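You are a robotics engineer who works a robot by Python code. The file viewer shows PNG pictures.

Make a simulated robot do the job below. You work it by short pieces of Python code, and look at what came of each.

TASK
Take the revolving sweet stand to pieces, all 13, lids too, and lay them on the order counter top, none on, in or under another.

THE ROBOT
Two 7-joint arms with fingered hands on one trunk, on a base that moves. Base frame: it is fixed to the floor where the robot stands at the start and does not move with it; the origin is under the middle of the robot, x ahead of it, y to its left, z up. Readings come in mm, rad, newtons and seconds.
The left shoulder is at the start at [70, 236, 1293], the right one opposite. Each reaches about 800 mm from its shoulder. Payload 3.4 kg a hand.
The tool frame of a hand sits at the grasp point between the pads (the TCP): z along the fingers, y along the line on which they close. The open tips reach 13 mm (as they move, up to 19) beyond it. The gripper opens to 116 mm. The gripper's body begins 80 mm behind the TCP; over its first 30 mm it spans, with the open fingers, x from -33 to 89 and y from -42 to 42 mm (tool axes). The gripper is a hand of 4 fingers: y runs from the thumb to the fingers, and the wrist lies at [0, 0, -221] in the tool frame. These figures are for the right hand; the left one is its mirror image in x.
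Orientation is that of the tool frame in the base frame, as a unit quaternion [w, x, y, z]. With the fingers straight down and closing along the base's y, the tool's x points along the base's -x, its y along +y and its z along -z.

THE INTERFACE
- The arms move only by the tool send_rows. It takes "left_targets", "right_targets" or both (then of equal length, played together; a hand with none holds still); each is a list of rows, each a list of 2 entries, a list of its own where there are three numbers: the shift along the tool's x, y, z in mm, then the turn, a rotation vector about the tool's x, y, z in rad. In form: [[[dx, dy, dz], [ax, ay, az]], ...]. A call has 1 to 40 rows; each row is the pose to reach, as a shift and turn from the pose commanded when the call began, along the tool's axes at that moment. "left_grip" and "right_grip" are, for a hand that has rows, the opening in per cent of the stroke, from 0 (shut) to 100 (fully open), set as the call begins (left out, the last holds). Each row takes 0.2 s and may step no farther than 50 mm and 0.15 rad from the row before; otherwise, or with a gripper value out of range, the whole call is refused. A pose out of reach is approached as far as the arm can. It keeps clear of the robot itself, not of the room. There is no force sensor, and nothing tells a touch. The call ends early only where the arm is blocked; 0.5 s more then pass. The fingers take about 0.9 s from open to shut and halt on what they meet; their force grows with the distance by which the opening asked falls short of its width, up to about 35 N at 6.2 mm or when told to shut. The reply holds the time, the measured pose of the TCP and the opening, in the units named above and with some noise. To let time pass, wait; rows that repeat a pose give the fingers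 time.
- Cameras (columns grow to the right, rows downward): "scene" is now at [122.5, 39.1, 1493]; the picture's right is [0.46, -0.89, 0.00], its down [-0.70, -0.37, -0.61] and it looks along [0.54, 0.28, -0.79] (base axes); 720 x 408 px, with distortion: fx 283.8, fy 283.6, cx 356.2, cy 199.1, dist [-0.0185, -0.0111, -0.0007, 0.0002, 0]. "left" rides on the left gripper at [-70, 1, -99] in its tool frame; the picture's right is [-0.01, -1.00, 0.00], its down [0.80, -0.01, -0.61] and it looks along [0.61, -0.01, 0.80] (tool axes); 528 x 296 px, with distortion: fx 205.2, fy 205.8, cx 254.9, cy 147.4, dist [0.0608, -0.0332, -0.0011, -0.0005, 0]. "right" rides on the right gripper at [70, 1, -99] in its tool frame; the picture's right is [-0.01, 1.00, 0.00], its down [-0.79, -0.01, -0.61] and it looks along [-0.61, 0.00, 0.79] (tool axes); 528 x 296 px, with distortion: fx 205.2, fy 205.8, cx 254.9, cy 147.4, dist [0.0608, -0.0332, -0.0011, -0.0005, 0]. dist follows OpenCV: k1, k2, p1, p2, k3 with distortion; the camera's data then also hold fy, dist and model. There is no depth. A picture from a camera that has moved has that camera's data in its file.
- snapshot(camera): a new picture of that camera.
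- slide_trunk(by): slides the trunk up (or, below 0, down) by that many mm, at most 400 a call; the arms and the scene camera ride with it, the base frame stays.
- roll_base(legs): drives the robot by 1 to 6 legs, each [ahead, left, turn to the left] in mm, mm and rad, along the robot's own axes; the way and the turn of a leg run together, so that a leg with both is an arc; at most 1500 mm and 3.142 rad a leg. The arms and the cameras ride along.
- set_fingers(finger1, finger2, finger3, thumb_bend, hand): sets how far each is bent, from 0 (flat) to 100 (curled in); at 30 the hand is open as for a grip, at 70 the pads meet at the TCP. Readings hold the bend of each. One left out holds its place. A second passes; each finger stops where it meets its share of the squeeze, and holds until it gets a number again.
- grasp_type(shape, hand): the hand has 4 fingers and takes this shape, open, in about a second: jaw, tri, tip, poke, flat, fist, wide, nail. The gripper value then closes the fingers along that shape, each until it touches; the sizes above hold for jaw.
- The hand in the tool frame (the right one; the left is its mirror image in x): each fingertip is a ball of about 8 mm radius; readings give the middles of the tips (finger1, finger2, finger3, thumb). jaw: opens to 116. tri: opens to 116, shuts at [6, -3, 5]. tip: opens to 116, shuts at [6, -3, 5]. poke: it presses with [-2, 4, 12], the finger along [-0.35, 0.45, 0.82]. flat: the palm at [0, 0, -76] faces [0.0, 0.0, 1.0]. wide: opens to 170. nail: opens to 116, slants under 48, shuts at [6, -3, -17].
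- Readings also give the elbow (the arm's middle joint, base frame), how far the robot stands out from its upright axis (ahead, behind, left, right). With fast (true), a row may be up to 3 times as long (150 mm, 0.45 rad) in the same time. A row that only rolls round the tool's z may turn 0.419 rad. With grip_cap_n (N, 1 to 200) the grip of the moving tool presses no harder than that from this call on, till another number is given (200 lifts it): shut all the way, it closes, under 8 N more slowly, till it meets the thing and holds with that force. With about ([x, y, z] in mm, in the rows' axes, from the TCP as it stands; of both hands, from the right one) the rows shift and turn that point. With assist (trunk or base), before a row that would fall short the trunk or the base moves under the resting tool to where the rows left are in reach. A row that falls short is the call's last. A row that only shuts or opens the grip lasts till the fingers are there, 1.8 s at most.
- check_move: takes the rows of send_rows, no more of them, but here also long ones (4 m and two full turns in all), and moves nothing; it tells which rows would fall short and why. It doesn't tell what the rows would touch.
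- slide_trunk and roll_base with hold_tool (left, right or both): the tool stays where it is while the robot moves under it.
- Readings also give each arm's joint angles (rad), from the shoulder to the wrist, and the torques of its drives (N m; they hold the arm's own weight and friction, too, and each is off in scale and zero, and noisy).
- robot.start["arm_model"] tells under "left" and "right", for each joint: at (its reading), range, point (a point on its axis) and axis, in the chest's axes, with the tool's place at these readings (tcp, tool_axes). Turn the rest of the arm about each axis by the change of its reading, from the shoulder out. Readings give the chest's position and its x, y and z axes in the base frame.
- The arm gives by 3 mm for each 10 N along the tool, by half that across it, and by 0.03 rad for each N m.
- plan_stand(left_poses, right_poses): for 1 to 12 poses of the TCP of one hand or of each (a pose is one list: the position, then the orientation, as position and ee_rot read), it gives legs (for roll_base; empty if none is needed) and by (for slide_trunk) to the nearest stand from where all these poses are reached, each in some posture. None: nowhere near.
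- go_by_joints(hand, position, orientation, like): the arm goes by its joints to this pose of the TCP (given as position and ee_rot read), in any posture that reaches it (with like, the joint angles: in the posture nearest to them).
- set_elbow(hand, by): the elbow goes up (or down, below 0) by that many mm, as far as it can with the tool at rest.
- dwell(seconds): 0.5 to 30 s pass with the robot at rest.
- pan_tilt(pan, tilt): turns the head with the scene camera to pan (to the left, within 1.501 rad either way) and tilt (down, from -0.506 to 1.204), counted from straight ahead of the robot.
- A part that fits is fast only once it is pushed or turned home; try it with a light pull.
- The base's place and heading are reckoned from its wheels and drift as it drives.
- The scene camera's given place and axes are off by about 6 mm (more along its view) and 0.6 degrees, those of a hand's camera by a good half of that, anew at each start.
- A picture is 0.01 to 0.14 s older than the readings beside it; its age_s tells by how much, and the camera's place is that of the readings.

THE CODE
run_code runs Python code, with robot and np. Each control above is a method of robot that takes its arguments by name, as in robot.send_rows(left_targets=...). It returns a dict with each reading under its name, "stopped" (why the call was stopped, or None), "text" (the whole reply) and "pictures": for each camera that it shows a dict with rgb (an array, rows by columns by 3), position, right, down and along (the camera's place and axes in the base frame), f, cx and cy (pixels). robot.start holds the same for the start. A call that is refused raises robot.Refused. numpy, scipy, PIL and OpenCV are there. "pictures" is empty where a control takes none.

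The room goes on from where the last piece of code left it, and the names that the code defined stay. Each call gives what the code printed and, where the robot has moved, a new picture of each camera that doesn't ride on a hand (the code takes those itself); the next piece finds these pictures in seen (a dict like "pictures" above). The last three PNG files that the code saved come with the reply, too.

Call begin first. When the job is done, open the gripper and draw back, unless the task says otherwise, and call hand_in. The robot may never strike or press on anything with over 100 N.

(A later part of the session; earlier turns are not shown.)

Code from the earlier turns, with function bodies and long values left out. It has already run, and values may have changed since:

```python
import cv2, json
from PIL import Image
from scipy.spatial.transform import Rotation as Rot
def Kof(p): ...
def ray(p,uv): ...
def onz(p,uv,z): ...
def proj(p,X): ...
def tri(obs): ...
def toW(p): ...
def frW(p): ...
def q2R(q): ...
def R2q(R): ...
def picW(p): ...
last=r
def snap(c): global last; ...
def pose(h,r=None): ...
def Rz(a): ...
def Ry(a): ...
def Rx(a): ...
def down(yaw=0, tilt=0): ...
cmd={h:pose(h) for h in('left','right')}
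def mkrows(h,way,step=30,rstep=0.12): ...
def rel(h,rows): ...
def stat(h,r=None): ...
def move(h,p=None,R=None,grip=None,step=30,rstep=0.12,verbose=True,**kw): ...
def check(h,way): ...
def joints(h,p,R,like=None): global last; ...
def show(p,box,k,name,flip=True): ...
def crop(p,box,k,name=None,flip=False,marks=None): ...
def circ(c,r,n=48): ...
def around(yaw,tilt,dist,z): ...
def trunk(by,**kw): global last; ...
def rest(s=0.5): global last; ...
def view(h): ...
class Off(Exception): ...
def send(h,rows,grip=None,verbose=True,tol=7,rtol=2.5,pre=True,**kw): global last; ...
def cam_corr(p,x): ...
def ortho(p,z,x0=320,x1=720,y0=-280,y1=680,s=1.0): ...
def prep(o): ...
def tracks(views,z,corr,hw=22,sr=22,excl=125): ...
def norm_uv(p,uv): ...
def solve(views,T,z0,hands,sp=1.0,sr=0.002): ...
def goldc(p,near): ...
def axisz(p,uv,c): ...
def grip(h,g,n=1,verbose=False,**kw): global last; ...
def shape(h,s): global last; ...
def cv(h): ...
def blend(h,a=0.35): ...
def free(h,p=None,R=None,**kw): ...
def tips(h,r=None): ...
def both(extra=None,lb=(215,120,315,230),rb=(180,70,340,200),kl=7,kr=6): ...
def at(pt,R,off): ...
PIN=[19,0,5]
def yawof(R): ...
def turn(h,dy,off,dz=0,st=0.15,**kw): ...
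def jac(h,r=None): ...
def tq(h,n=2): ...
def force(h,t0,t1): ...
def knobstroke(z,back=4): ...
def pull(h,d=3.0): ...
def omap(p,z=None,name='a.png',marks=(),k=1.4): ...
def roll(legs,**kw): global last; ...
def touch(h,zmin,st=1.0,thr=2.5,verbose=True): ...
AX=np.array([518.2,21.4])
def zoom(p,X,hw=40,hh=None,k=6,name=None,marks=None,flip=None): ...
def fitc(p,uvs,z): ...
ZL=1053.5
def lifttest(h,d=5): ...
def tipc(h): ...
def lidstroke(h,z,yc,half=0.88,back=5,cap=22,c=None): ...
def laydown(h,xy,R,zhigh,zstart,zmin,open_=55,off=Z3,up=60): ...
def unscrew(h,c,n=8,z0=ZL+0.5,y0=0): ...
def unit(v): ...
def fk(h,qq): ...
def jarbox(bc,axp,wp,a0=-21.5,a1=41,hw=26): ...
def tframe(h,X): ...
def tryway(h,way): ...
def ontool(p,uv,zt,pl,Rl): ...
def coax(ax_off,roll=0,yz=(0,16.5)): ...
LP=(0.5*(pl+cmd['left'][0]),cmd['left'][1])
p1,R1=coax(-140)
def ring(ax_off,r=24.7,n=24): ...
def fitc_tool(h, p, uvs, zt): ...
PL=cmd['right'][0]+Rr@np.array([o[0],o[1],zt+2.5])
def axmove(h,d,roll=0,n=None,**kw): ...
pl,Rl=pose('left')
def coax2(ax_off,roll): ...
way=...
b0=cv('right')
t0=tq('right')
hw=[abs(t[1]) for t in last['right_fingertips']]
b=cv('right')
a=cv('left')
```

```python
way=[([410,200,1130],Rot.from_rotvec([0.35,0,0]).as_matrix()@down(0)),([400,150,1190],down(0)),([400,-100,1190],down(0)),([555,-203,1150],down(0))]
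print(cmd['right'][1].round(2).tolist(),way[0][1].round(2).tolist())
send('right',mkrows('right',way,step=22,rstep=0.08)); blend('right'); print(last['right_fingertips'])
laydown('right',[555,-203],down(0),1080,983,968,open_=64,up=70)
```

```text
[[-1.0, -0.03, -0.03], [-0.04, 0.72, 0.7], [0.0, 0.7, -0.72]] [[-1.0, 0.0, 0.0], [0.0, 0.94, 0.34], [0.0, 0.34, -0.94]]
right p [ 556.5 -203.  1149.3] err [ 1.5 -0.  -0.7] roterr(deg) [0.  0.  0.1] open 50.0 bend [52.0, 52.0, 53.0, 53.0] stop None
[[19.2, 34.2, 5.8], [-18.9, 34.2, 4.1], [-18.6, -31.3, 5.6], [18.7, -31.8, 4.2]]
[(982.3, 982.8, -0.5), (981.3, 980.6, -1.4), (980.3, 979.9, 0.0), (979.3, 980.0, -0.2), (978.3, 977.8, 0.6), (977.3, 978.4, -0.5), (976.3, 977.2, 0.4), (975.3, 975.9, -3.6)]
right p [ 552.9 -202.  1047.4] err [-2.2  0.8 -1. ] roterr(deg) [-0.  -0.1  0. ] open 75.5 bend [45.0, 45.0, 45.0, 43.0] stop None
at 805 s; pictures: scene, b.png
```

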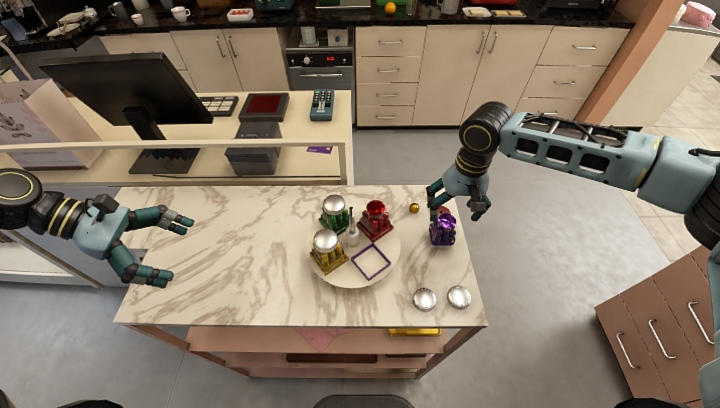

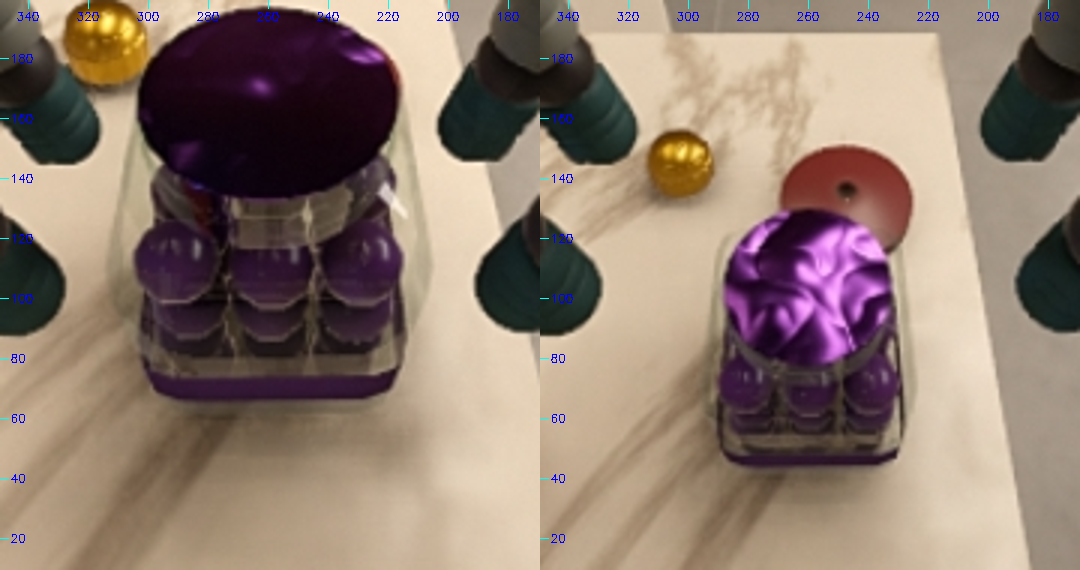

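```python
free('right',cmd['right'][0]+[0,0,100])
TH=np.radians(38.5)
def slot(k,th): return AX+67.5*np.array([np.cos(th+k*np.pi/2),np.sin(th+k*np.pi/2)])
cr=slot(-1,TH); yr=TH+np.pi/2
free('right',[*cr,1130],down(yr),grip=62)
rest(); b=cv('right')
def sq(c,yaw,hw,z,n=5):
    P=[]
    for t in np.linspace(-hw,hw,n):
        P+=[[t,hw],[t,-hw],[hw,t],[-hw,t]]
    P=np.array(P)@Rz(yaw)[:2,:2].T+c
    return np.c_[P,np.full(len(P),z)]
zoom(b,[*cr,1020],65,70,7,'a.png',marks=np.vstack([circ([*cr,1054],21,24),sq(cr,yr,32,984.5)]));
```

```text
right p [ 554.7 -202.2 1146.1] err [ 0.3  0.3 -2. ] roterr(deg) [-0.  -0.1  0. ] open 75.5 bend [45.0, 45.0, 45.0, 43.0] stop None
right p [ 559.5  -30.5 1129.7] err [-0.7  0.9 -0.3] roterr(deg) [-0.1  0.5  0.1] open 73.0 bend [45.0, 46.0, 45.0, 44.0] stop None
at 811 s; pictures: scene, a.png
```

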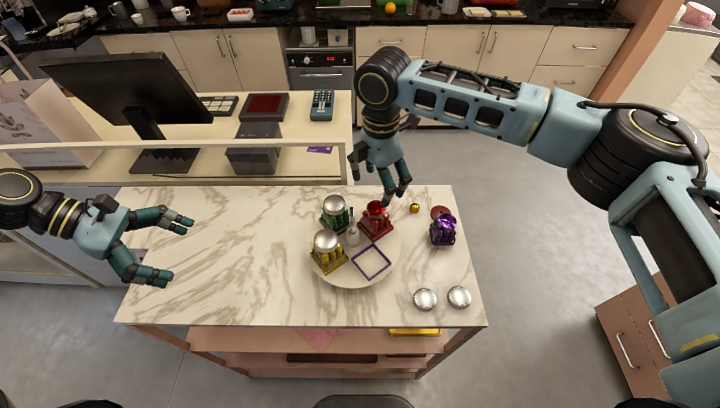

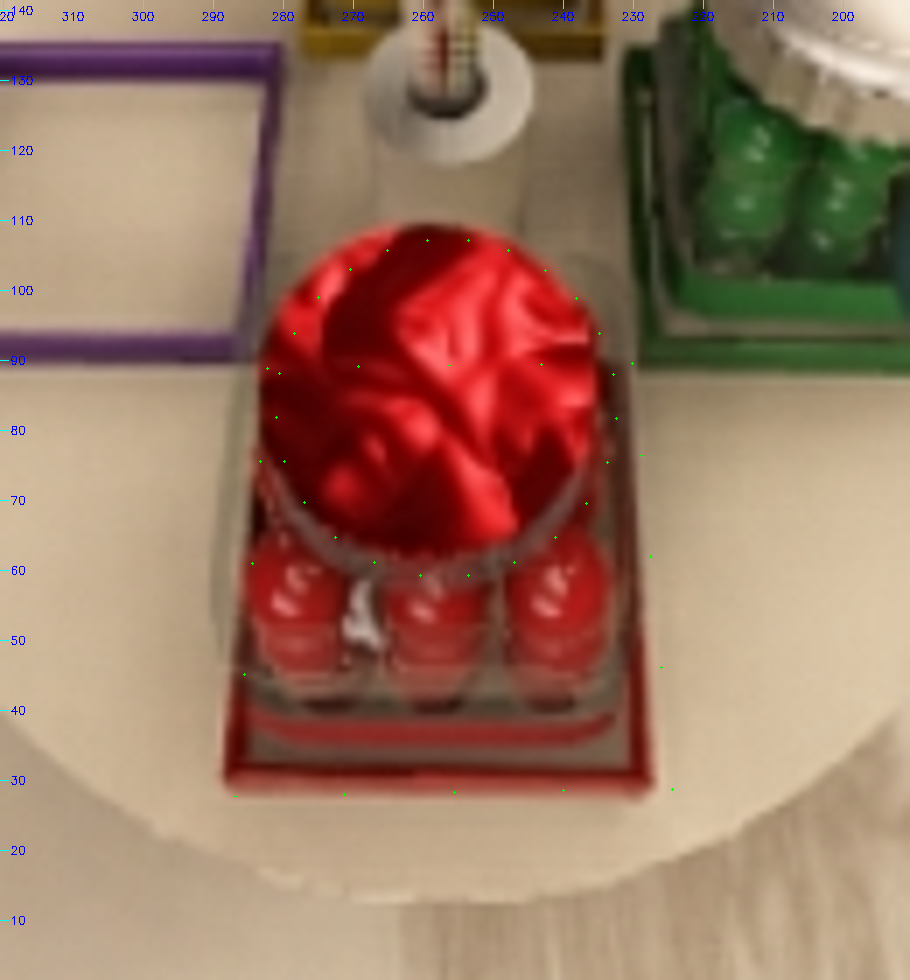

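```python
c,r_=fitc(b,[(259,109.3),(259,61.5),(283.3,85),(235,85)],1054); print(c,r_)
def pickjar(h,c,yaw):
    free(h,[*c,1075],down(yaw),grip=62,verbose=False); t0=tq(h,1)
    for z in(1045,1026):
        move(h,[*c,z],down(yaw),step=6,verbose=False); F=force(h,t0,tq(h,1))
        if np.linalg.norm(F)>4.5: raise Off('load %s'%F)
    grip(h,0,grip_cap_n=18); rest(); print(last[h+'_fingertips'])
    hw=[abs(t[1]) for t in last[h+'_fingertips']]; assert 28<min(hw) and max(hw)<39
    b0=cv(h); t0=tq(h,1)
    for d in(6,12):
        move(h,cmd[h][0]+[0,0,d],step=3,verbose=False); F=force(h,t0,tq(h,1)); print('lift',F)
        if np.linalg.norm(F)>7: raise Off('stuck')
    b1=cv(h); Image.fromarray(np.hstack([crop(x,(170,10,350,210),3,flip=True) for x in(b0,b1)])).save('a.png')
pickjar('right',c,yr-0.02)
```

```text
[557.4 -31.1] 21.051773018848515
[[18.9, 33.2, 5.0], [-19.0, 32.6, 5.2], [-19.1, -32.6, 4.6], [19.8, -32.3, 4.0]]
lift [-0.4  0.3  1.6]
lift [-0.1 -0.2  2.2]
at 822 s; pictures: scene, a.png
```

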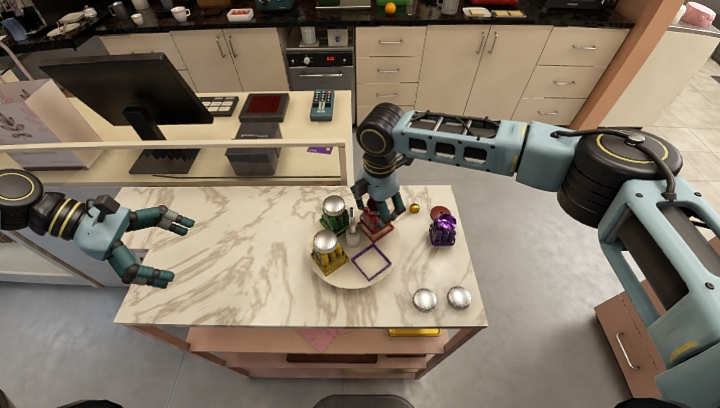

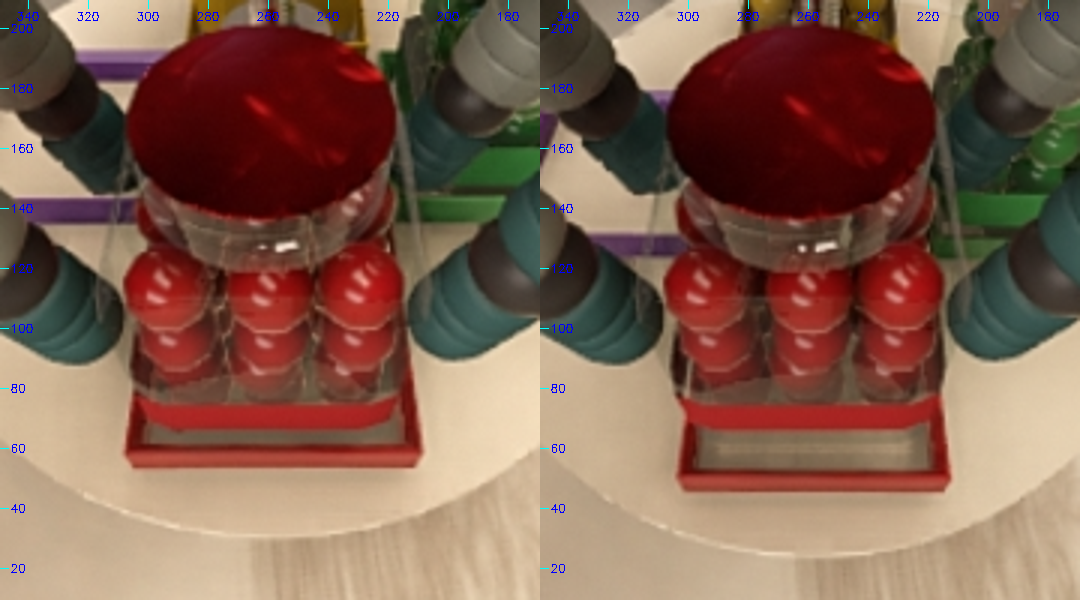

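```python
free('right',cmd['right'][0]+[0,0,70],step=15)
send('right',mkrows('right',[([530,-110,1125],down(1.6)),([477,-203,1125],down(0))],step=22,rstep=0.09)); blend('right')
laydown('right',[477,-203],down(0),1080,982,968,open_=64,up=70)
free('right',cmd['right'][0]+[0,0,100])
```

```text
right p [ 558.1  -32.  1113.3] err [ 0.7 -0.8 -0.7] roterr(deg) [0.1 0.4 0. ] open 50.1 bend [52.0, 53.0, 53.0, 52.0] stop None
right p [ 477.9 -204.5 1126.6] err [ 0.9 -1.5  1.6] roterr(deg) [-0.1 -0.1  0. ] open 50.1 bend [53.0, 53.0, 53.0, 52.0] stop None
[(981.1, 980.0, -0.9), (980.1, 979.7, -0.4), (979.1, 979.3, -0.9), (978.1, 975.9, -1.0), (977.1, 975.1, -0.0), (976.1, 975.3, -1.7), (975.1, 975.1, -3.4)]
right p [ 476.2 -200.9 1047.2] err [-1.4  1.4 -1. ] roterr(deg) [ 0.2 -0.1 -0.2] open 75.0 bend [45.0, 45.0, 45.0, 44.0] stop None
right p [ 479.5 -198.8 1147.1] err [ 2.3  3.  -0.8] roterr(deg) [ 0.1 -0.1 -0.1] open 75.0 bend [45.0, 45.0, 45.0, 44.0] stop None
at 851 s; pictures: scene, b.png
```

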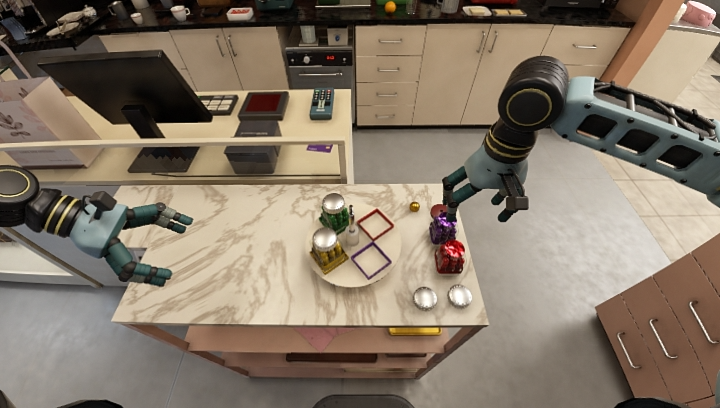

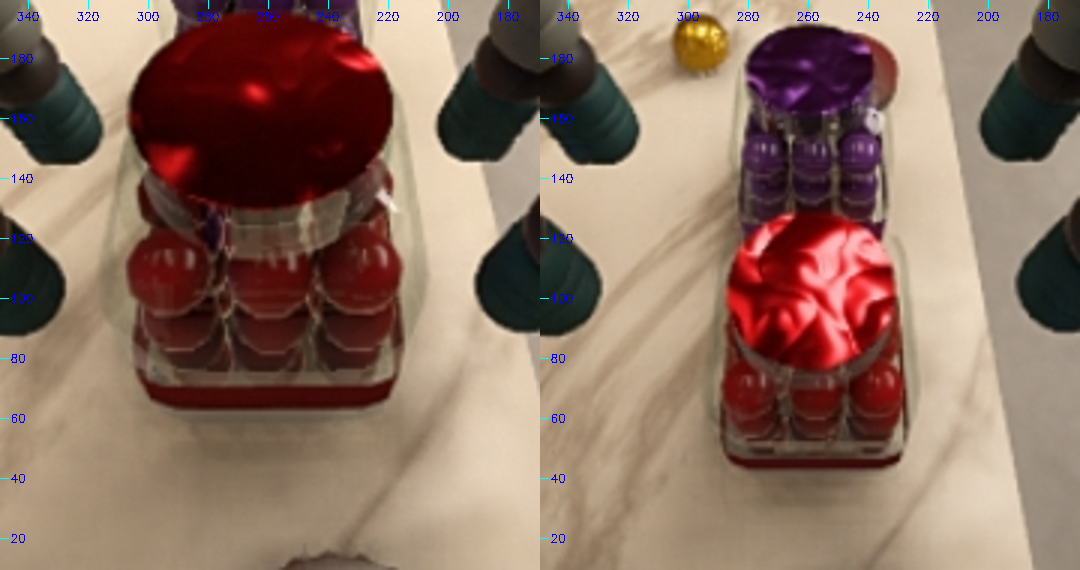

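```python
cp=slot(2,TH)
free('right',[*(cp-np.array([np.cos(TH),np.sin(TH)])*25),1120],down(TH,0.25),grip=72)
rest(); b=cv('right')
zoom(b,[*AX,990],100,85,5,'a.png',marks=np.vstack([sq(cp,TH,32,984.5),sq(slot(-1,TH),TH,32,984.5),circ([*slot(1,TH),1055],24.7,24),circ([*slot(0,TH),1055],24.7,24)]));
```

```text
right p [ 445.   -36.6 1119.5] err [-0.9 -0.4 -0.5] roterr(deg) [-0.2  0.1  0.1] open 85.3 bend [41.0, 42.0, 41.0, 41.0] stop None
at 853 s; pictures: scene, a.png
```

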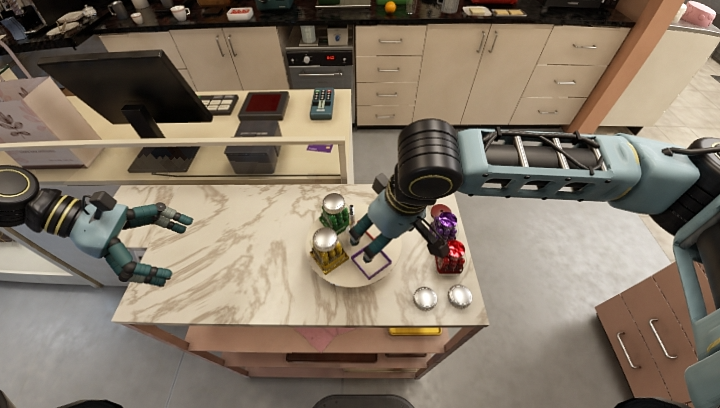

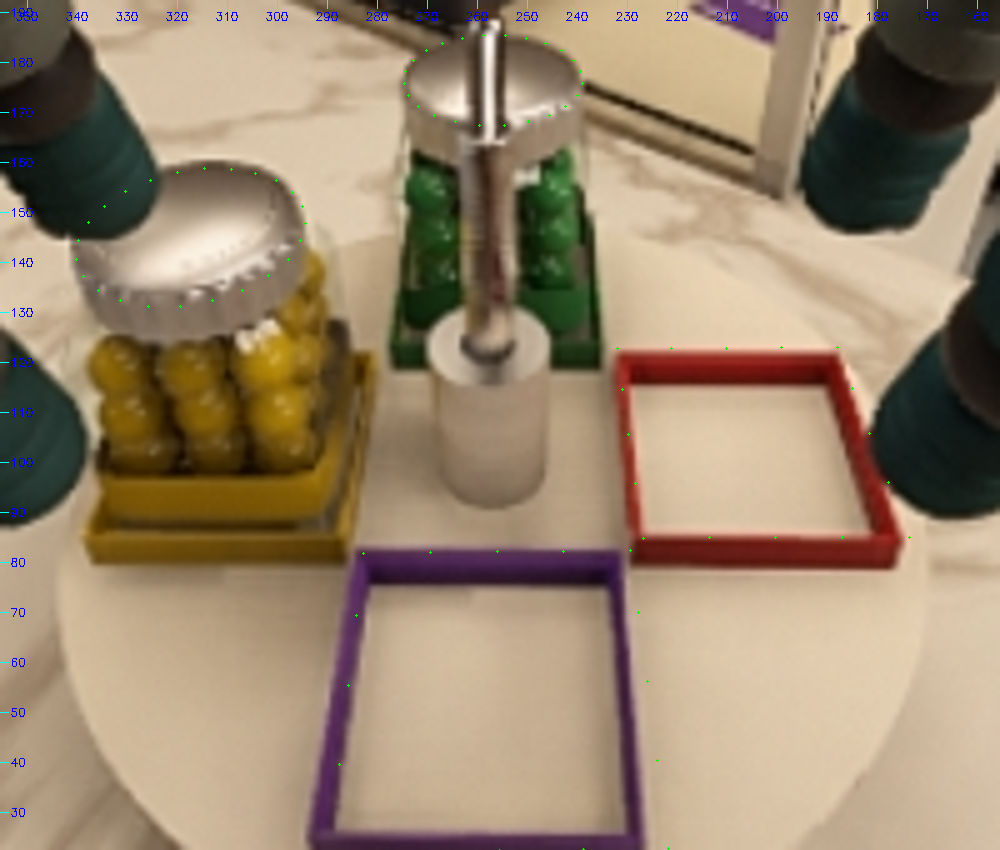

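```python
Cn=np.array([onz(b,uv,984.5) for uv in[(284.5,82),(231,82),(293.5,25),(226.5,24.5)]]); print(Cn)
cp=Cn.mean(0)[:2]; d=(Cn[0]+Cn[1]-Cn[2]-Cn[3])[:2]; TH=np.arctan2(d[1],d[0]); print(cp,np.degrees(TH),np.degrees(np.arctan2(*(AX-cp)[::-1])))
def holdsock(h,cp,th,rad=12,tilt=0.6):
    R=down(th,tilt); pt=cp-rad*np.array([np.cos(th),np.sin(th)])
    free(h,at([*pt,1050],R,PIN),R,grip=70)
    free(h,at([*pt,1000],R,PIN),R,step=12); t0=tq(h,1)
    for z in(990,985,982.5):
        move(h,at([*pt,z],R,PIN),R,step=3,verbose=False); F=force(h,t0,tq(h,1)); print(z,F)
        if np.linalg.norm(F)>3.5: raise Off('load')
    grip(h,45,grip_cap_n=8); print(last[h+'_fingertips'],force(h,t0,tq(h,1)))
holdsock('right',cp,TH)
b=cv('right'); crop(b,(130,40,400,250),4,'a.png',flip=True);
```

```text
[[469.5  26.2 984.5]
 [508.7 -24.5 984.5]
 [420.  -10.6 984.5]
 [458.8 -61.3 984.5]]
[464.3 -17.5] 36.547687327753216 35.82307560657946
right p [ 464.2  -18.2 1064.2] err [-0.7 -1.2 -0.7] roterr(deg) [-0.3  0.2  0. ] open 82.1 bend [42.0, 42.0, 42.0, 42.0] stop None
right p [ 464.4  -17.  1013.6] err [-0.6 -0.  -1.3] roterr(deg) [-0.1  0.3 -0.1] open 82.1 bend [42.0, 42.0, 42.0, 42.0] stop None
990 [ 0.   0.1 -0.3]
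985 [ 0.4  0.1 -0.5]
982.5 [-0.4 -0.2 -0.9]
[[19.2, 38.3, 4.2], [-19.0, 23.4, 2.8], [-18.9, -21.4, 2.7], [19.2, -37.2, 4.4]] [ 0.2  0.7 -1.8]
at 863 s; pictures: scene, a.png
```

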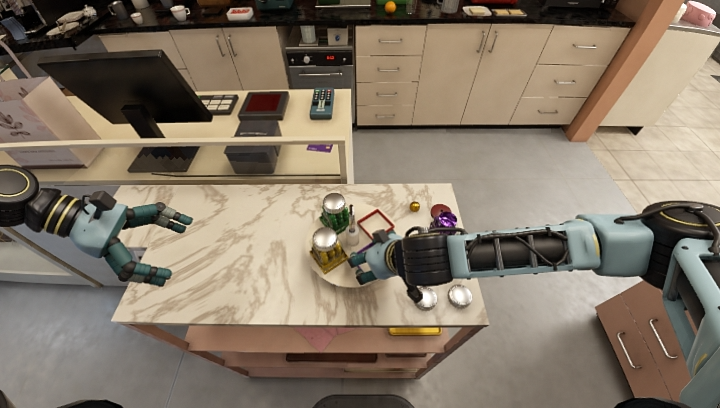

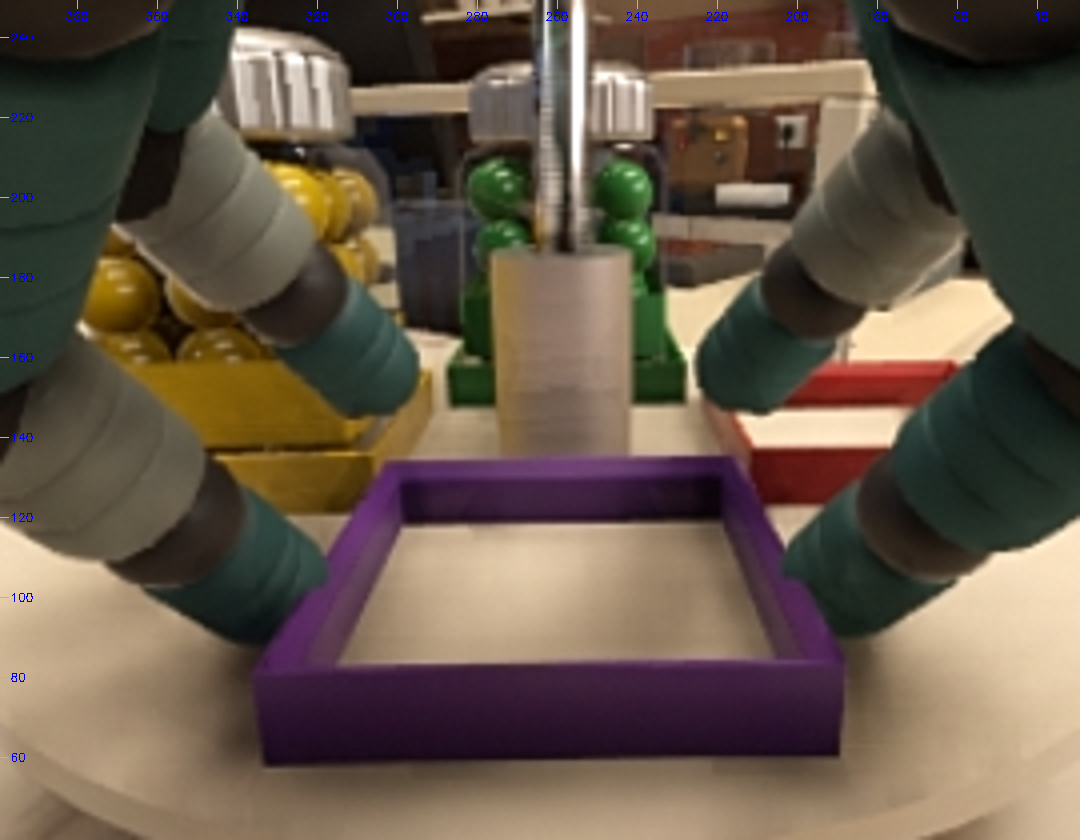

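```python
cy=slot(1,TH); yy=TH+np.pi/2
way=[([420,300,1170],down(4.1,0.4)),([450,220,1180],down(3.0,0)),([*(cy+[-10,40]),1170],down(yy)),([*cy,1130],down(yy))]
print(tryway('left',way))
send('left',mkrows('left',way),grip=58); blend('left')
free('left',[*cy,1128],down(yy))
rest(); a=cv('left'); print(last['left_joint angles'],last['right_fingertips'])
zoom(a,[*cy,1040],60,60,7,'a.png',marks=circ([*cy,1055],24.7,24));
```

```text
every row is in reach
left p [ 478.5   77.8 1128.8] err [ 0.5  2.2 -1.2] roterr(deg) [-0.1  0.1 -0.1] open 65.8 bend [47.0, 47.0, 47.0, 48.0] stop None
left p [ 478.3   75.4 1127.8] err [ 0.3 -0.2 -0.2] roterr(deg) [-0.2 -0.  -0.1] open 65.8 bend [47.0, 47.0, 47.0, 48.0] stop None
[1.363, 0.56, -1.351, 1.874, 1.433, -1.723, -1.216] [[19.2, 37.4, 5.0], [-19.1, 22.4, 2.7], [-19.0, -22.2, 3.8], [17.3, -35.8, 3.8]]
at 870 s; pictures: scene, a.png
```

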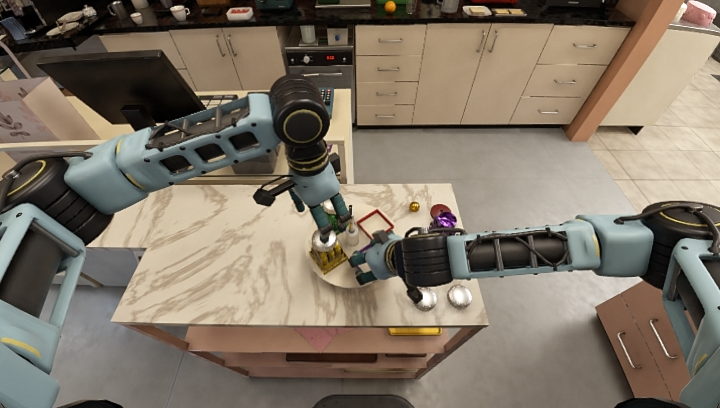

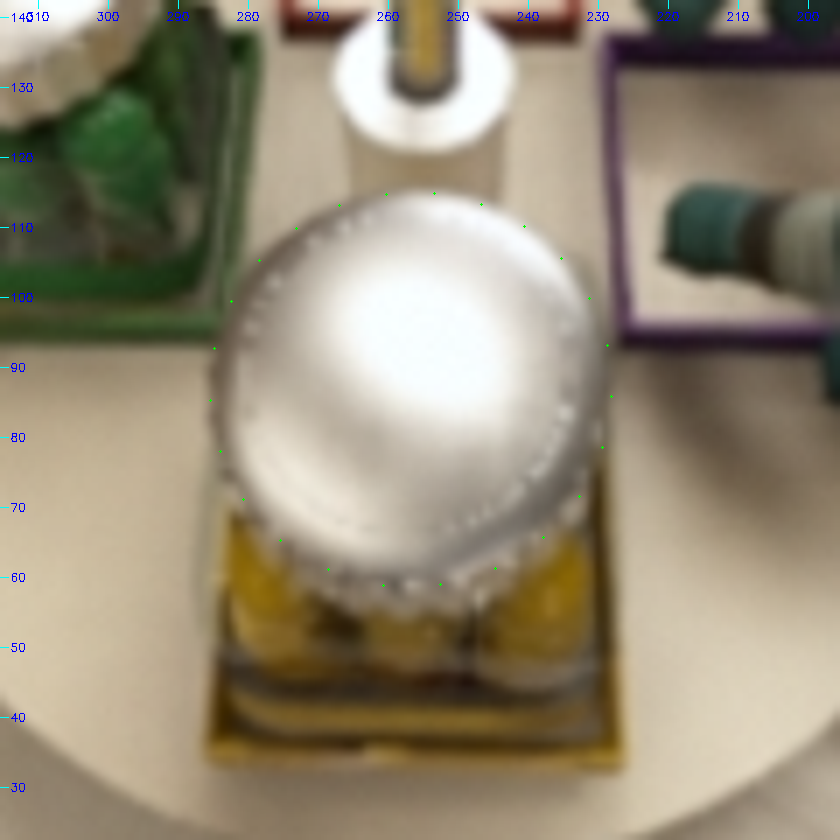

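```python
def shift(p0,p1,box,sr=14):
    x0,y0,x1,y1=box
    t=p0['rgb'][y0:y1,x0:x1].astype('f4'); s=p1['rgb'][y0-sr:y1+sr,x0-3:x1+3].astype('f4')
    m=cv2.matchTemplate(s,t,cv2.TM_CCOEFF_NORMED); _,mx,_,(x,y)=cv2.minMaxLoc(m)
    return y-sr+(.5*(m[y-1,x]-m[y+1,x])/(m[y-1,x]-2*mx+m[y+1,x]) if 0<y<m.shape[0]-1 else 0),mx
def test2(h,o,box,view,d=6):
    rest(); b0=cv(o); s0=cv(h)
    move(h,cmd[h][0]+[0,0,d],step=2,verbose=False); rest(); b1=cv(o); s1=cv(h)
    dy,mx=shift(b0,b1,box); ds,ms=shift(s0,s1,(235,60,285,82),8)
    print('  jar rise px',round(float(dy),1),round(mx,2),' own-camera shift',round(float(ds),1),round(ms,2))
    Image.fromarray(np.hstack([crop(q,view,5,flip=True) for q in(b0,b1)])).save('b.png')
    return dy,ds
def stroke2(h,z,yc,c=None,half=0.88,back=6,cap=22):
    if c is None:
        move(h,cmd[h][0]-[0,0,back],step=2,verbose=False)
        o,_=tipc(h); c=(cmd[h][0]+cmd[h][1]@o)[:2]
        grip(h,58); rest()
    move(h,[*c,z],down(yc-half),verbose=False,rstep=0.14)
    t0=tq(h,1); grip(h,0,grip_cap_n=cap); rest(); o,rr=tipc(h); log=[]
    for i in range(4):
        turn(h,half/2,o,dz=0.22,st=0.11,verbose=False)
        t1=tq(h,1); F=force(h,t0,t1); rr=tipc(h)[1]; log.append((round(float(np.linalg.norm(F)),1),round(t1[6]-t0[6],2)))
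        if abs(t1[6]-t0[6])>0.45 or np.linalg.norm(F)>10 or not 27<rr<33: print(log,rr); raise Off('stroke')
    print('c',c,'off',o,'log',log)
c,r_=fitc(a,[(256.5,115),(256.5,60),(285,87),(228.5,87)],1055); print(c,r_)
free('left',[*c,1078],down(yy)); free('left',[*c,ZL+0.5],down(yy),step=8)
BOX=(306,196,332,210); VIEW=(280,130,390,255)
z=ZL+0.5
for k in range(4):
    stroke2('left',z,yy,c=c if k==0 else None,cap=26 if k==0 else 22); z+=1.1
    dy,ds=test2('left','right',BOX,VIEW)
    if dy<4: print('doubt/free'); break
```

```text
[478.3  75.2] 24.28797251030252
left p [ 478.8   76.6 1078.6] err [0.5 1.4 0.6] roterr(deg) [-0.2 -0.  -0.1] open 65.8 bend [47.0, 47.0, 47.0, 48.0] stop None
left p [ 477.8   75.5 1053.6] err [-0.4  0.3 -0.4] roterr(deg) [-0.2 -0.  -0.1] open 65.8 bend [47.0, 47.0, 47.0, 48.0] stop None
c [478.3  75.2] off [-3.1  1.   0. ] log [(3.7, np.float64(0.04)), (2.7, np.float64(-0.03)), (4.1, np.float64(-0.02)), (5.7, np.float64(-0.01))]
  jar rise px 5.2 0.81  own-camera shift -0.6 0.94
c [478.   78.4] off [1.2 0.6 0. ] log [(1.7, np.float64(-0.01)), (1.6, np.float64(0.0)), (3.0, np.float64(-0.01)), (2.8, np.float64(0.0))]
  jar rise px 7.6 0.75  own-camera shift -0.5 0.92
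c [477.3  77.6] off [-0.4  0.1  0. ] log [(2.3, np.float64(-0.02)), (2.4, np.float64(-0.02)), (2.2, np.float64(-0.02)), (3.3, np.float64(-0.04))]
  jar rise px 6.1 0.79  own-camera shift -0.3 0.94
c [477.5  78.4] off [1.8 0.5 0. ] log [(2.0, np.float64(0.0)), (3.3, np.float64(0.01)), (3.7, np.float64(0.0)), (3.5, np.float64(0.04))]
  jar rise px 6.0 0.82  own-camera shift -0.5 0.92
at 950 s; pictures: scene, b.png
```

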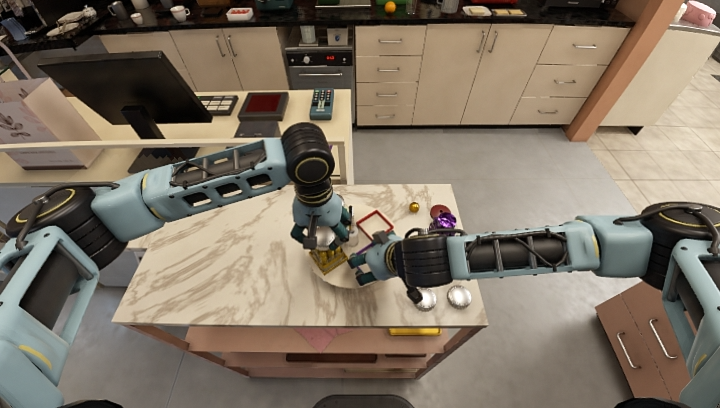

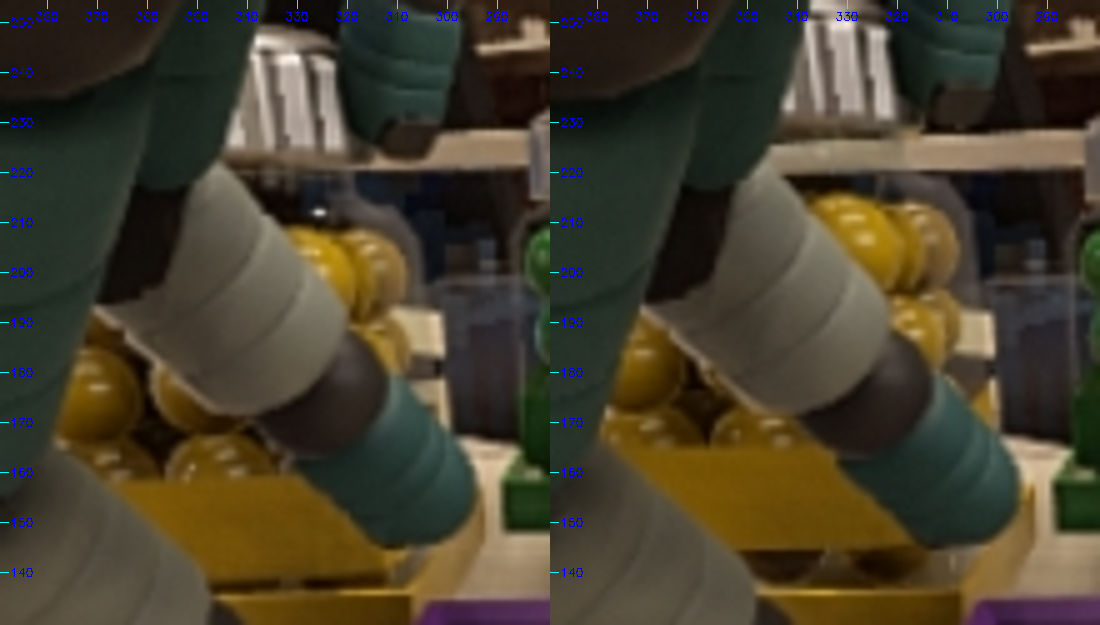

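```python
for k in range(3):
    stroke2('left',z,yy); z+=1.1
    dy,ds=test2('left','right',BOX,VIEW)
    if dy<4 or ds<-1.2: print('doubt/free'); break
```

```text
c [477.6  77.3] off [-0.1 -0.7  0. ] log [(1.9, np.float64(-0.01)), (1.3, np.float64(0.0)), (1.9, np.float64(-0.01)), (2.0, np.float64(-0.02))]
  jar rise px 6.8 0.73  own-camera shift 0.1 0.98
c [478.3  77.3] off [0.1 0.9 0. ] log [(2.1, np.float64(0.0)), (0.7, np.float64(-0.02)), (1.3, np.float64(-0.02)), (0.5, np.float64(-0.04))]
  jar rise px 0.2 0.95  own-camera shift -0.8 0.95
doubt/free
at 992 s; pictures: scene, b.png
```

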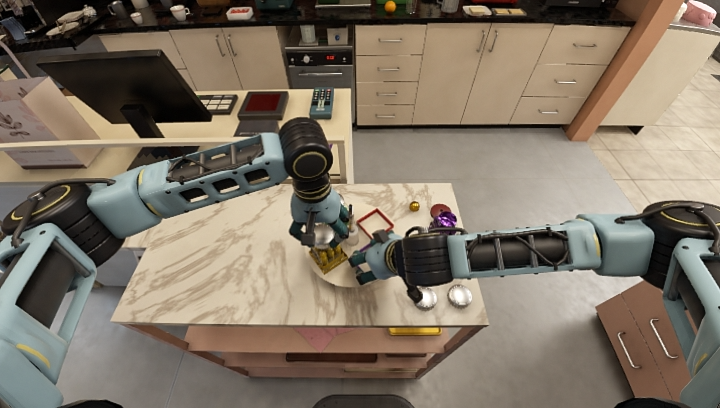

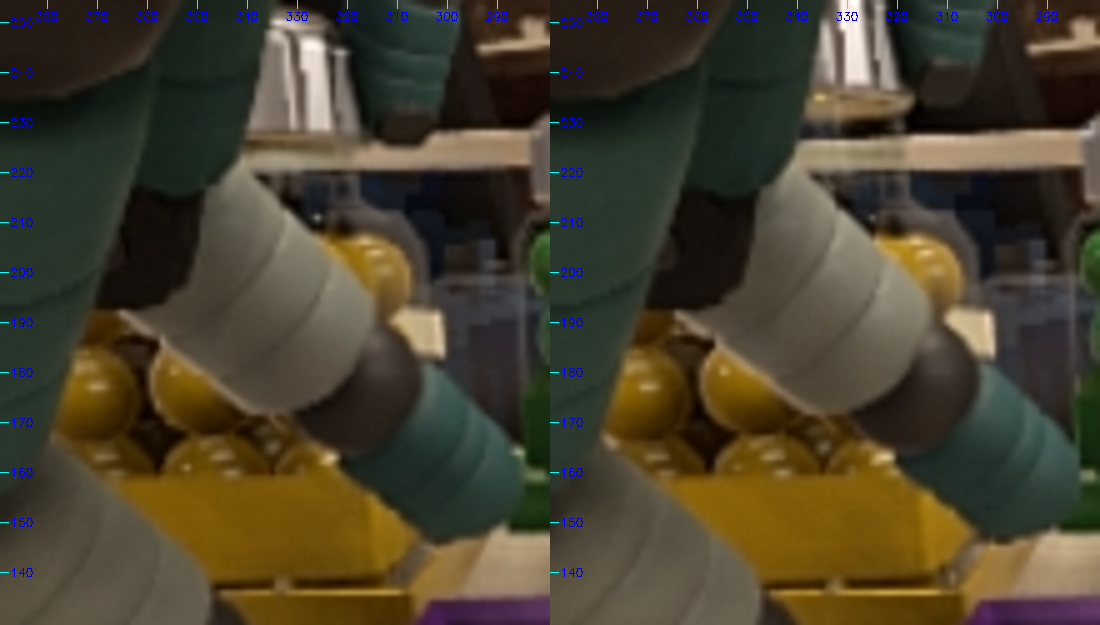

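```python
move('left',cmd['left'][0]+[0,0,14],step=3); rest()
crop(cv('right'),VIEW,5,'a.png',flip=True)
free('left',cmd['left'][0]+[0,0,50],step=12)
free('left',[430,170,1130],down(2.2))
print(last['left_fingertips'],last['right_fingertips'])
laydown('left',[398,170],down(1.57),1100,940,929)
free('left',cmd['left'][0]+[0,0,160])
```

```text
left p [ 476.5   78.3 1079.1] err [-0.8 -0.  -1.3] roterr(deg) [0.1 0.1 0.1] open 29.9 bend [60.0, 61.0, 61.0, 60.0] stop None
left p [ 476.3   77.  1128.7] err [-0.9 -1.3 -1.7] roterr(deg) [0.  0.1 0.1] open 30.2 bend [60.0, 61.0, 61.0, 60.0] stop None
left p [ 430.4  170.  1129.1] err [ 0.4 -0.  -0.9] roterr(deg) [0.2 0.  0.3] open 30.2 bend [60.0, 61.0, 61.0, 60.0] stop None
[[-18.8, 23.5, 3.8], [19.2, 20.9, 4.6], [18.7, -22.0, 4.2], [-18.8, -21.4, 4.1]] [[19.1, 38.1, 5.2], [-18.3, 23.0, 2.9], [-19.5, -23.0, 3.2], [18.9, -37.0, 3.7]]
[(938.5, 938.1, -0.1), (937.5, 937.2, 0.1), (936.5, 935.8, -0.2), (935.5, 934.0, 0.1), (934.5, 933.6, -1.1), (933.5, 933.6, -1.5), (932.5, 933.4, -4.2)]
left p [399.1 168.1 993.5] err [ 1.1 -1.3 -2.1] roterr(deg) [ 0.2 -0.1 -0. ] open 62.8 bend [48.0, 48.0, 48.0, 48.0] stop None
left p [ 399.2  168.3 1156.8] err [ 0.9 -0.6  1.9] roterr(deg) [ 0.1 -0.  -0. ] open 62.7 bend [48.0, 48.0, 48.0, 48.0] stop None
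at 1025 s; pictures: scene, a.png, b.png
```

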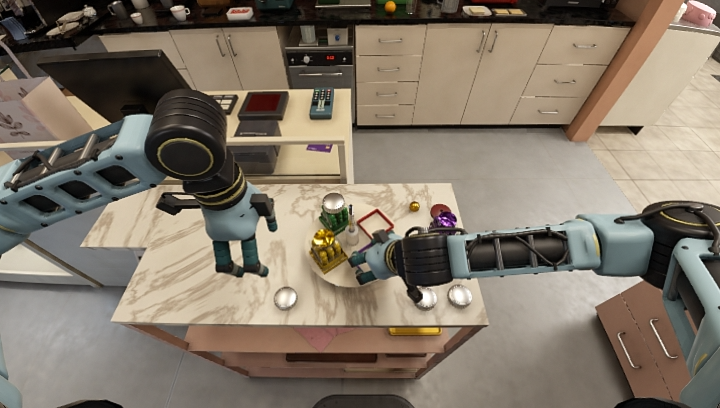

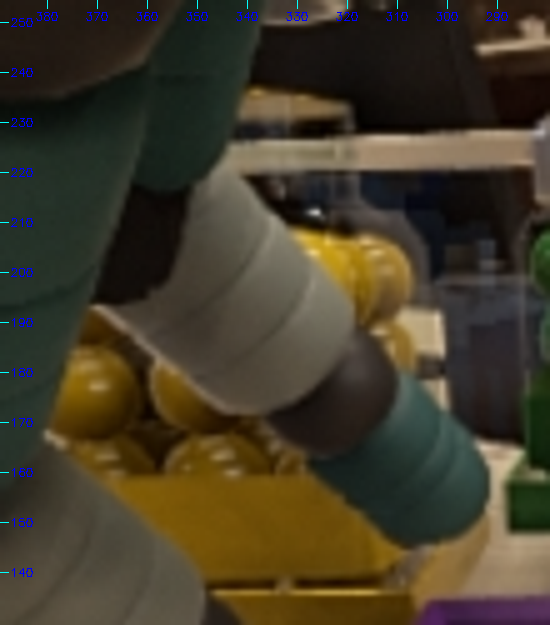

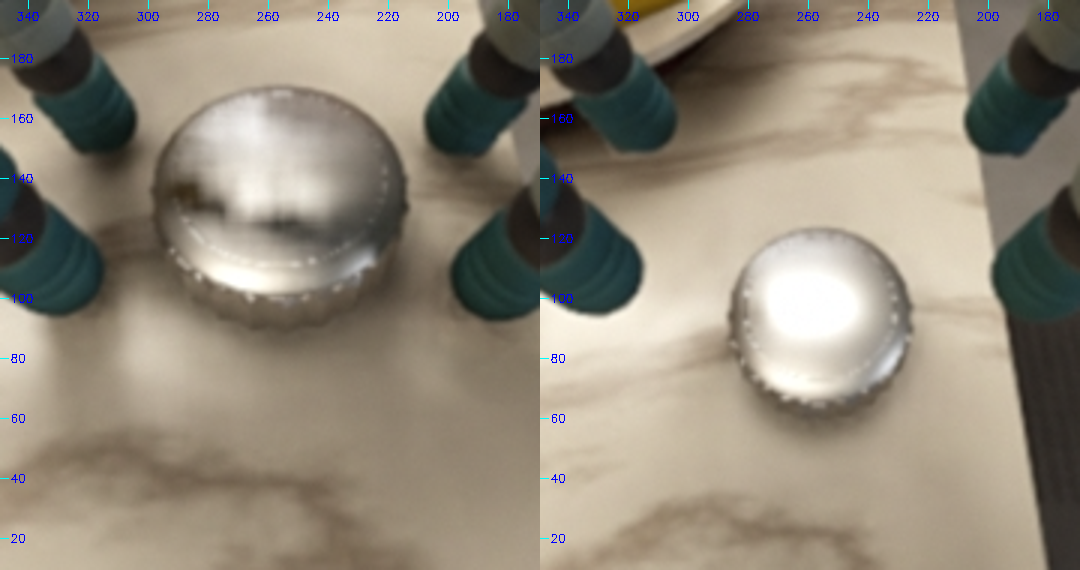

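```python
cg=slot(0,TH); yg=TH+np.pi
way=[([500,170,1170],down(2.8)),([*cg,1165],down(yg)),([*cg,1130],down(yg))]
send('left',mkrows('left',way),grip=58); blend('left')
free('left',[*cg,1126],down(yg))
print(tryway('left',[([*cg,1055],down(yg)),([*cg,1055],down(yg-0.9)),([*cg,1055],down(yg+0.9))]))
rest(); a=cv('left'); print(last['left_joint angles'],last['right_fingertips'])
zoom(a,[*cg,1040],60,60,7,'a.png',marks=circ([*cg,1055],24.7,24));
```

```text
left p [ 569.5   62.7 1129. ] err [-3.   1.1 -1. ] roterr(deg) [ 0.  -0.1 -0.4] open 66.4 bend [47.0, 47.0, 47.0, 47.0] stop None
left p [ 571.9   62.8 1125.3] err [-0.5  1.2 -0.7] roterr(deg) [ 0.  -0.1  0.3] open 66.4 bend [47.0, 47.0, 47.0, 47.0] stop None
every row is in reach
[1.388, 0.353, -1.333, 1.396, 1.365, -1.705, 0.08] [[18.9, 38.8, 4.8], [-19.8, 29.8, 3.7], [-19.3, -30.5, 4.2], [19.3, -36.7, 4.6]]
at 1032 s; pictures: scene, a.png
```

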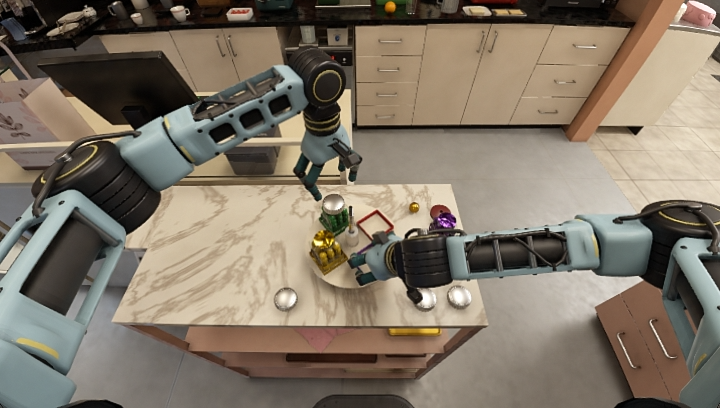

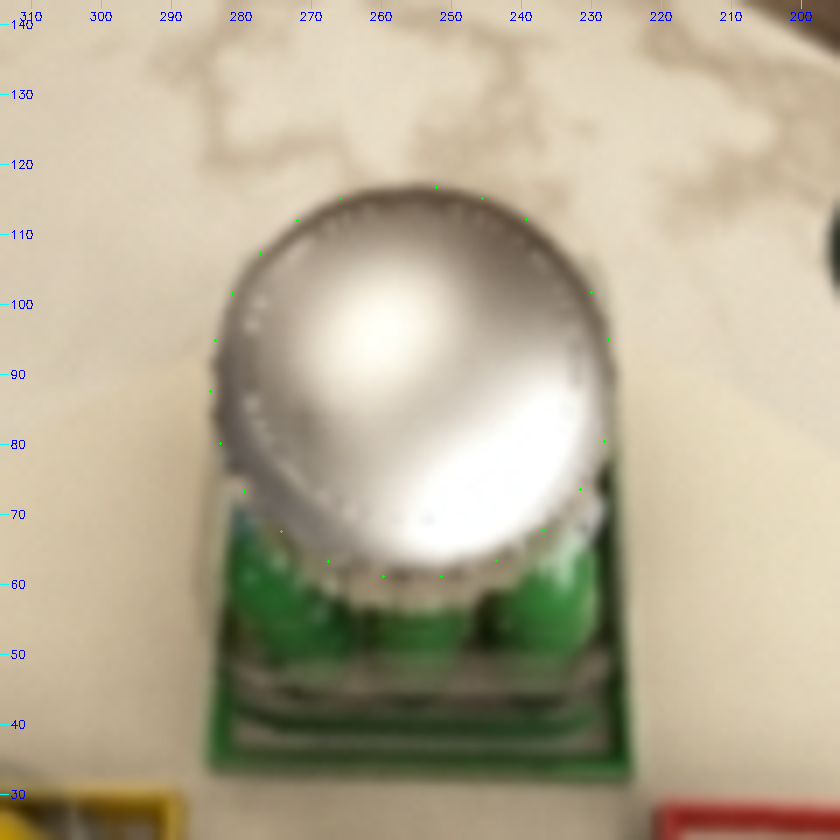

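```python
c,r_=fitc(a,[(255.5,117),(255.5,62.3),(284,89),(226.7,89)],1055); print(c,r_)
free('left',[*c,1078],down(yg)); free('left',[*c,ZL+0.5],down(yg),step=8)
BOX=(237,190,252,212); VIEW=(210,140,310,255)
z=ZL+0.5
for k in range(4):
    stroke2('left',z,yg,c=c if k==0 else None,cap=26 if k==0 else 22); z+=1.1
    dy,ds=test2('left','right',BOX,VIEW)
    if dy<3: print('doubt/free'); break
```

```text
[573.   61.8] 24.40274722574119
left p [ 574.3   61.6 1080.2] err [ 1.3 -0.2  2.2] roterr(deg) [ 0.  -0.   0.3] open 66.4 bend [47.0, 47.0, 47.0, 47.0] stop None
left p [ 573.2   63.4 1053.9] err [ 0.2  1.7 -0.1] roterr(deg) [-0.1  0.2 -0.1] open 66.4 bend [47.0, 47.0, 47.0, 47.0] stop None
c [573.   61.8] off [-0.6  0.3  0. ] log [(1.3, np.float64(0.03)), (1.6, np.float64(-0.03)), (2.6, np.float64(-0.01)), (1.3, np.float64(-0.03))]
  jar rise px 4.7 0.9  own-camera shift -0.1 0.97
c [571.8  61.1] off [-0.6 -1.6  0. ] log [(1.6, np.float64(-0.02)), (1.4, np.float64(-0.04)), (1.2, np.float64(-0.03)), (1.4, np.float64(-0.03))]
  jar rise px 4.7 0.88  own-camera shift 0.4 0.94
c [571.   63.5] off [1.6 0.5 0. ] log [(1.1, np.float64(-0.03)), (1.4, np.float64(0.0)), (1.6, np.float64(-0.02)), (1.3, np.float64(-0.02))]
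  jar rise px 4.9 0.91  own-camera shift -0.0 0.98
c [572.3  63.3] off [ 1.4 -0.2  0. ] log [(1.6, np.float64(0.0)), (1.3, np.float64(-0.01)), (1.3, np.float64(0.01)), (1.5, np.float64(0.01))]
  jar rise px 5.3 0.86  own-camera shift -0.3 0.92
at 1112 s; pictures: scene, b.png
```

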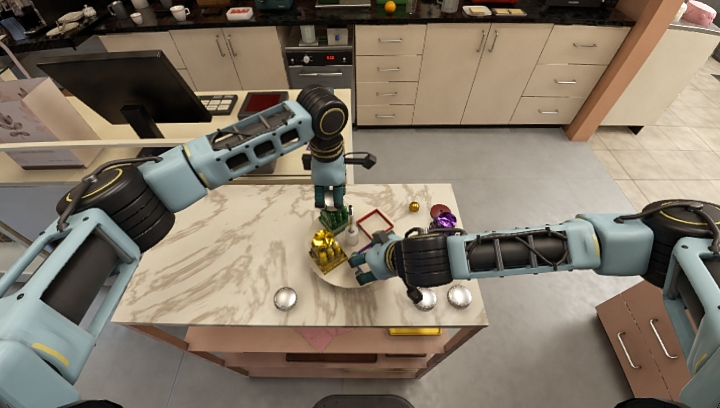

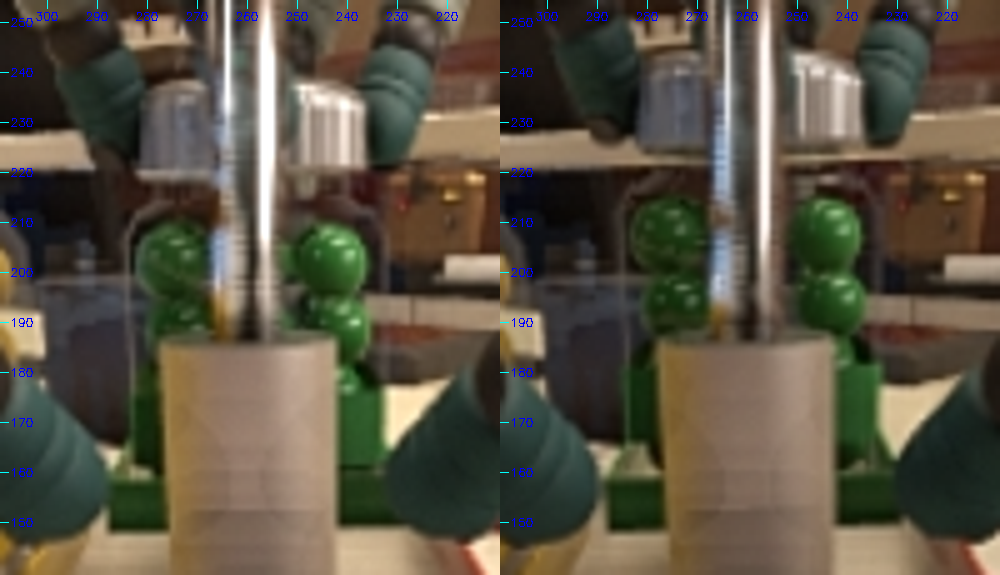

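```python
for k in range(3):
    stroke2('left',z,yg); z+=1.1
    dy,ds=test2('left','right',BOX,VIEW)
    if dy<3 or ds<-1.2: print('doubt/free'); break
```

```text
c [574.2  63.4] off [-0.7  0.7  0. ] log [(1.3, np.float64(-0.03)), (1.7, np.float64(0.0)), (1.6, np.float64(-0.04)), (1.8, np.float64(-0.01))]
  jar rise px 4.0 0.83  own-camera shift -0.2 0.97
c [573.2  62.7] off [-0.1  0.8  0. ] log [(2.2, np.float64(-0.02)), (0.9, np.float64(-0.03)), (0.6, np.float64(-0.03)), (0.8, np.float64(-0.03))]
  jar rise px -0.1 0.98  own-camera shift -3.6 0.95
doubt/free
at 1154 s; pictures: scene, b.png
```

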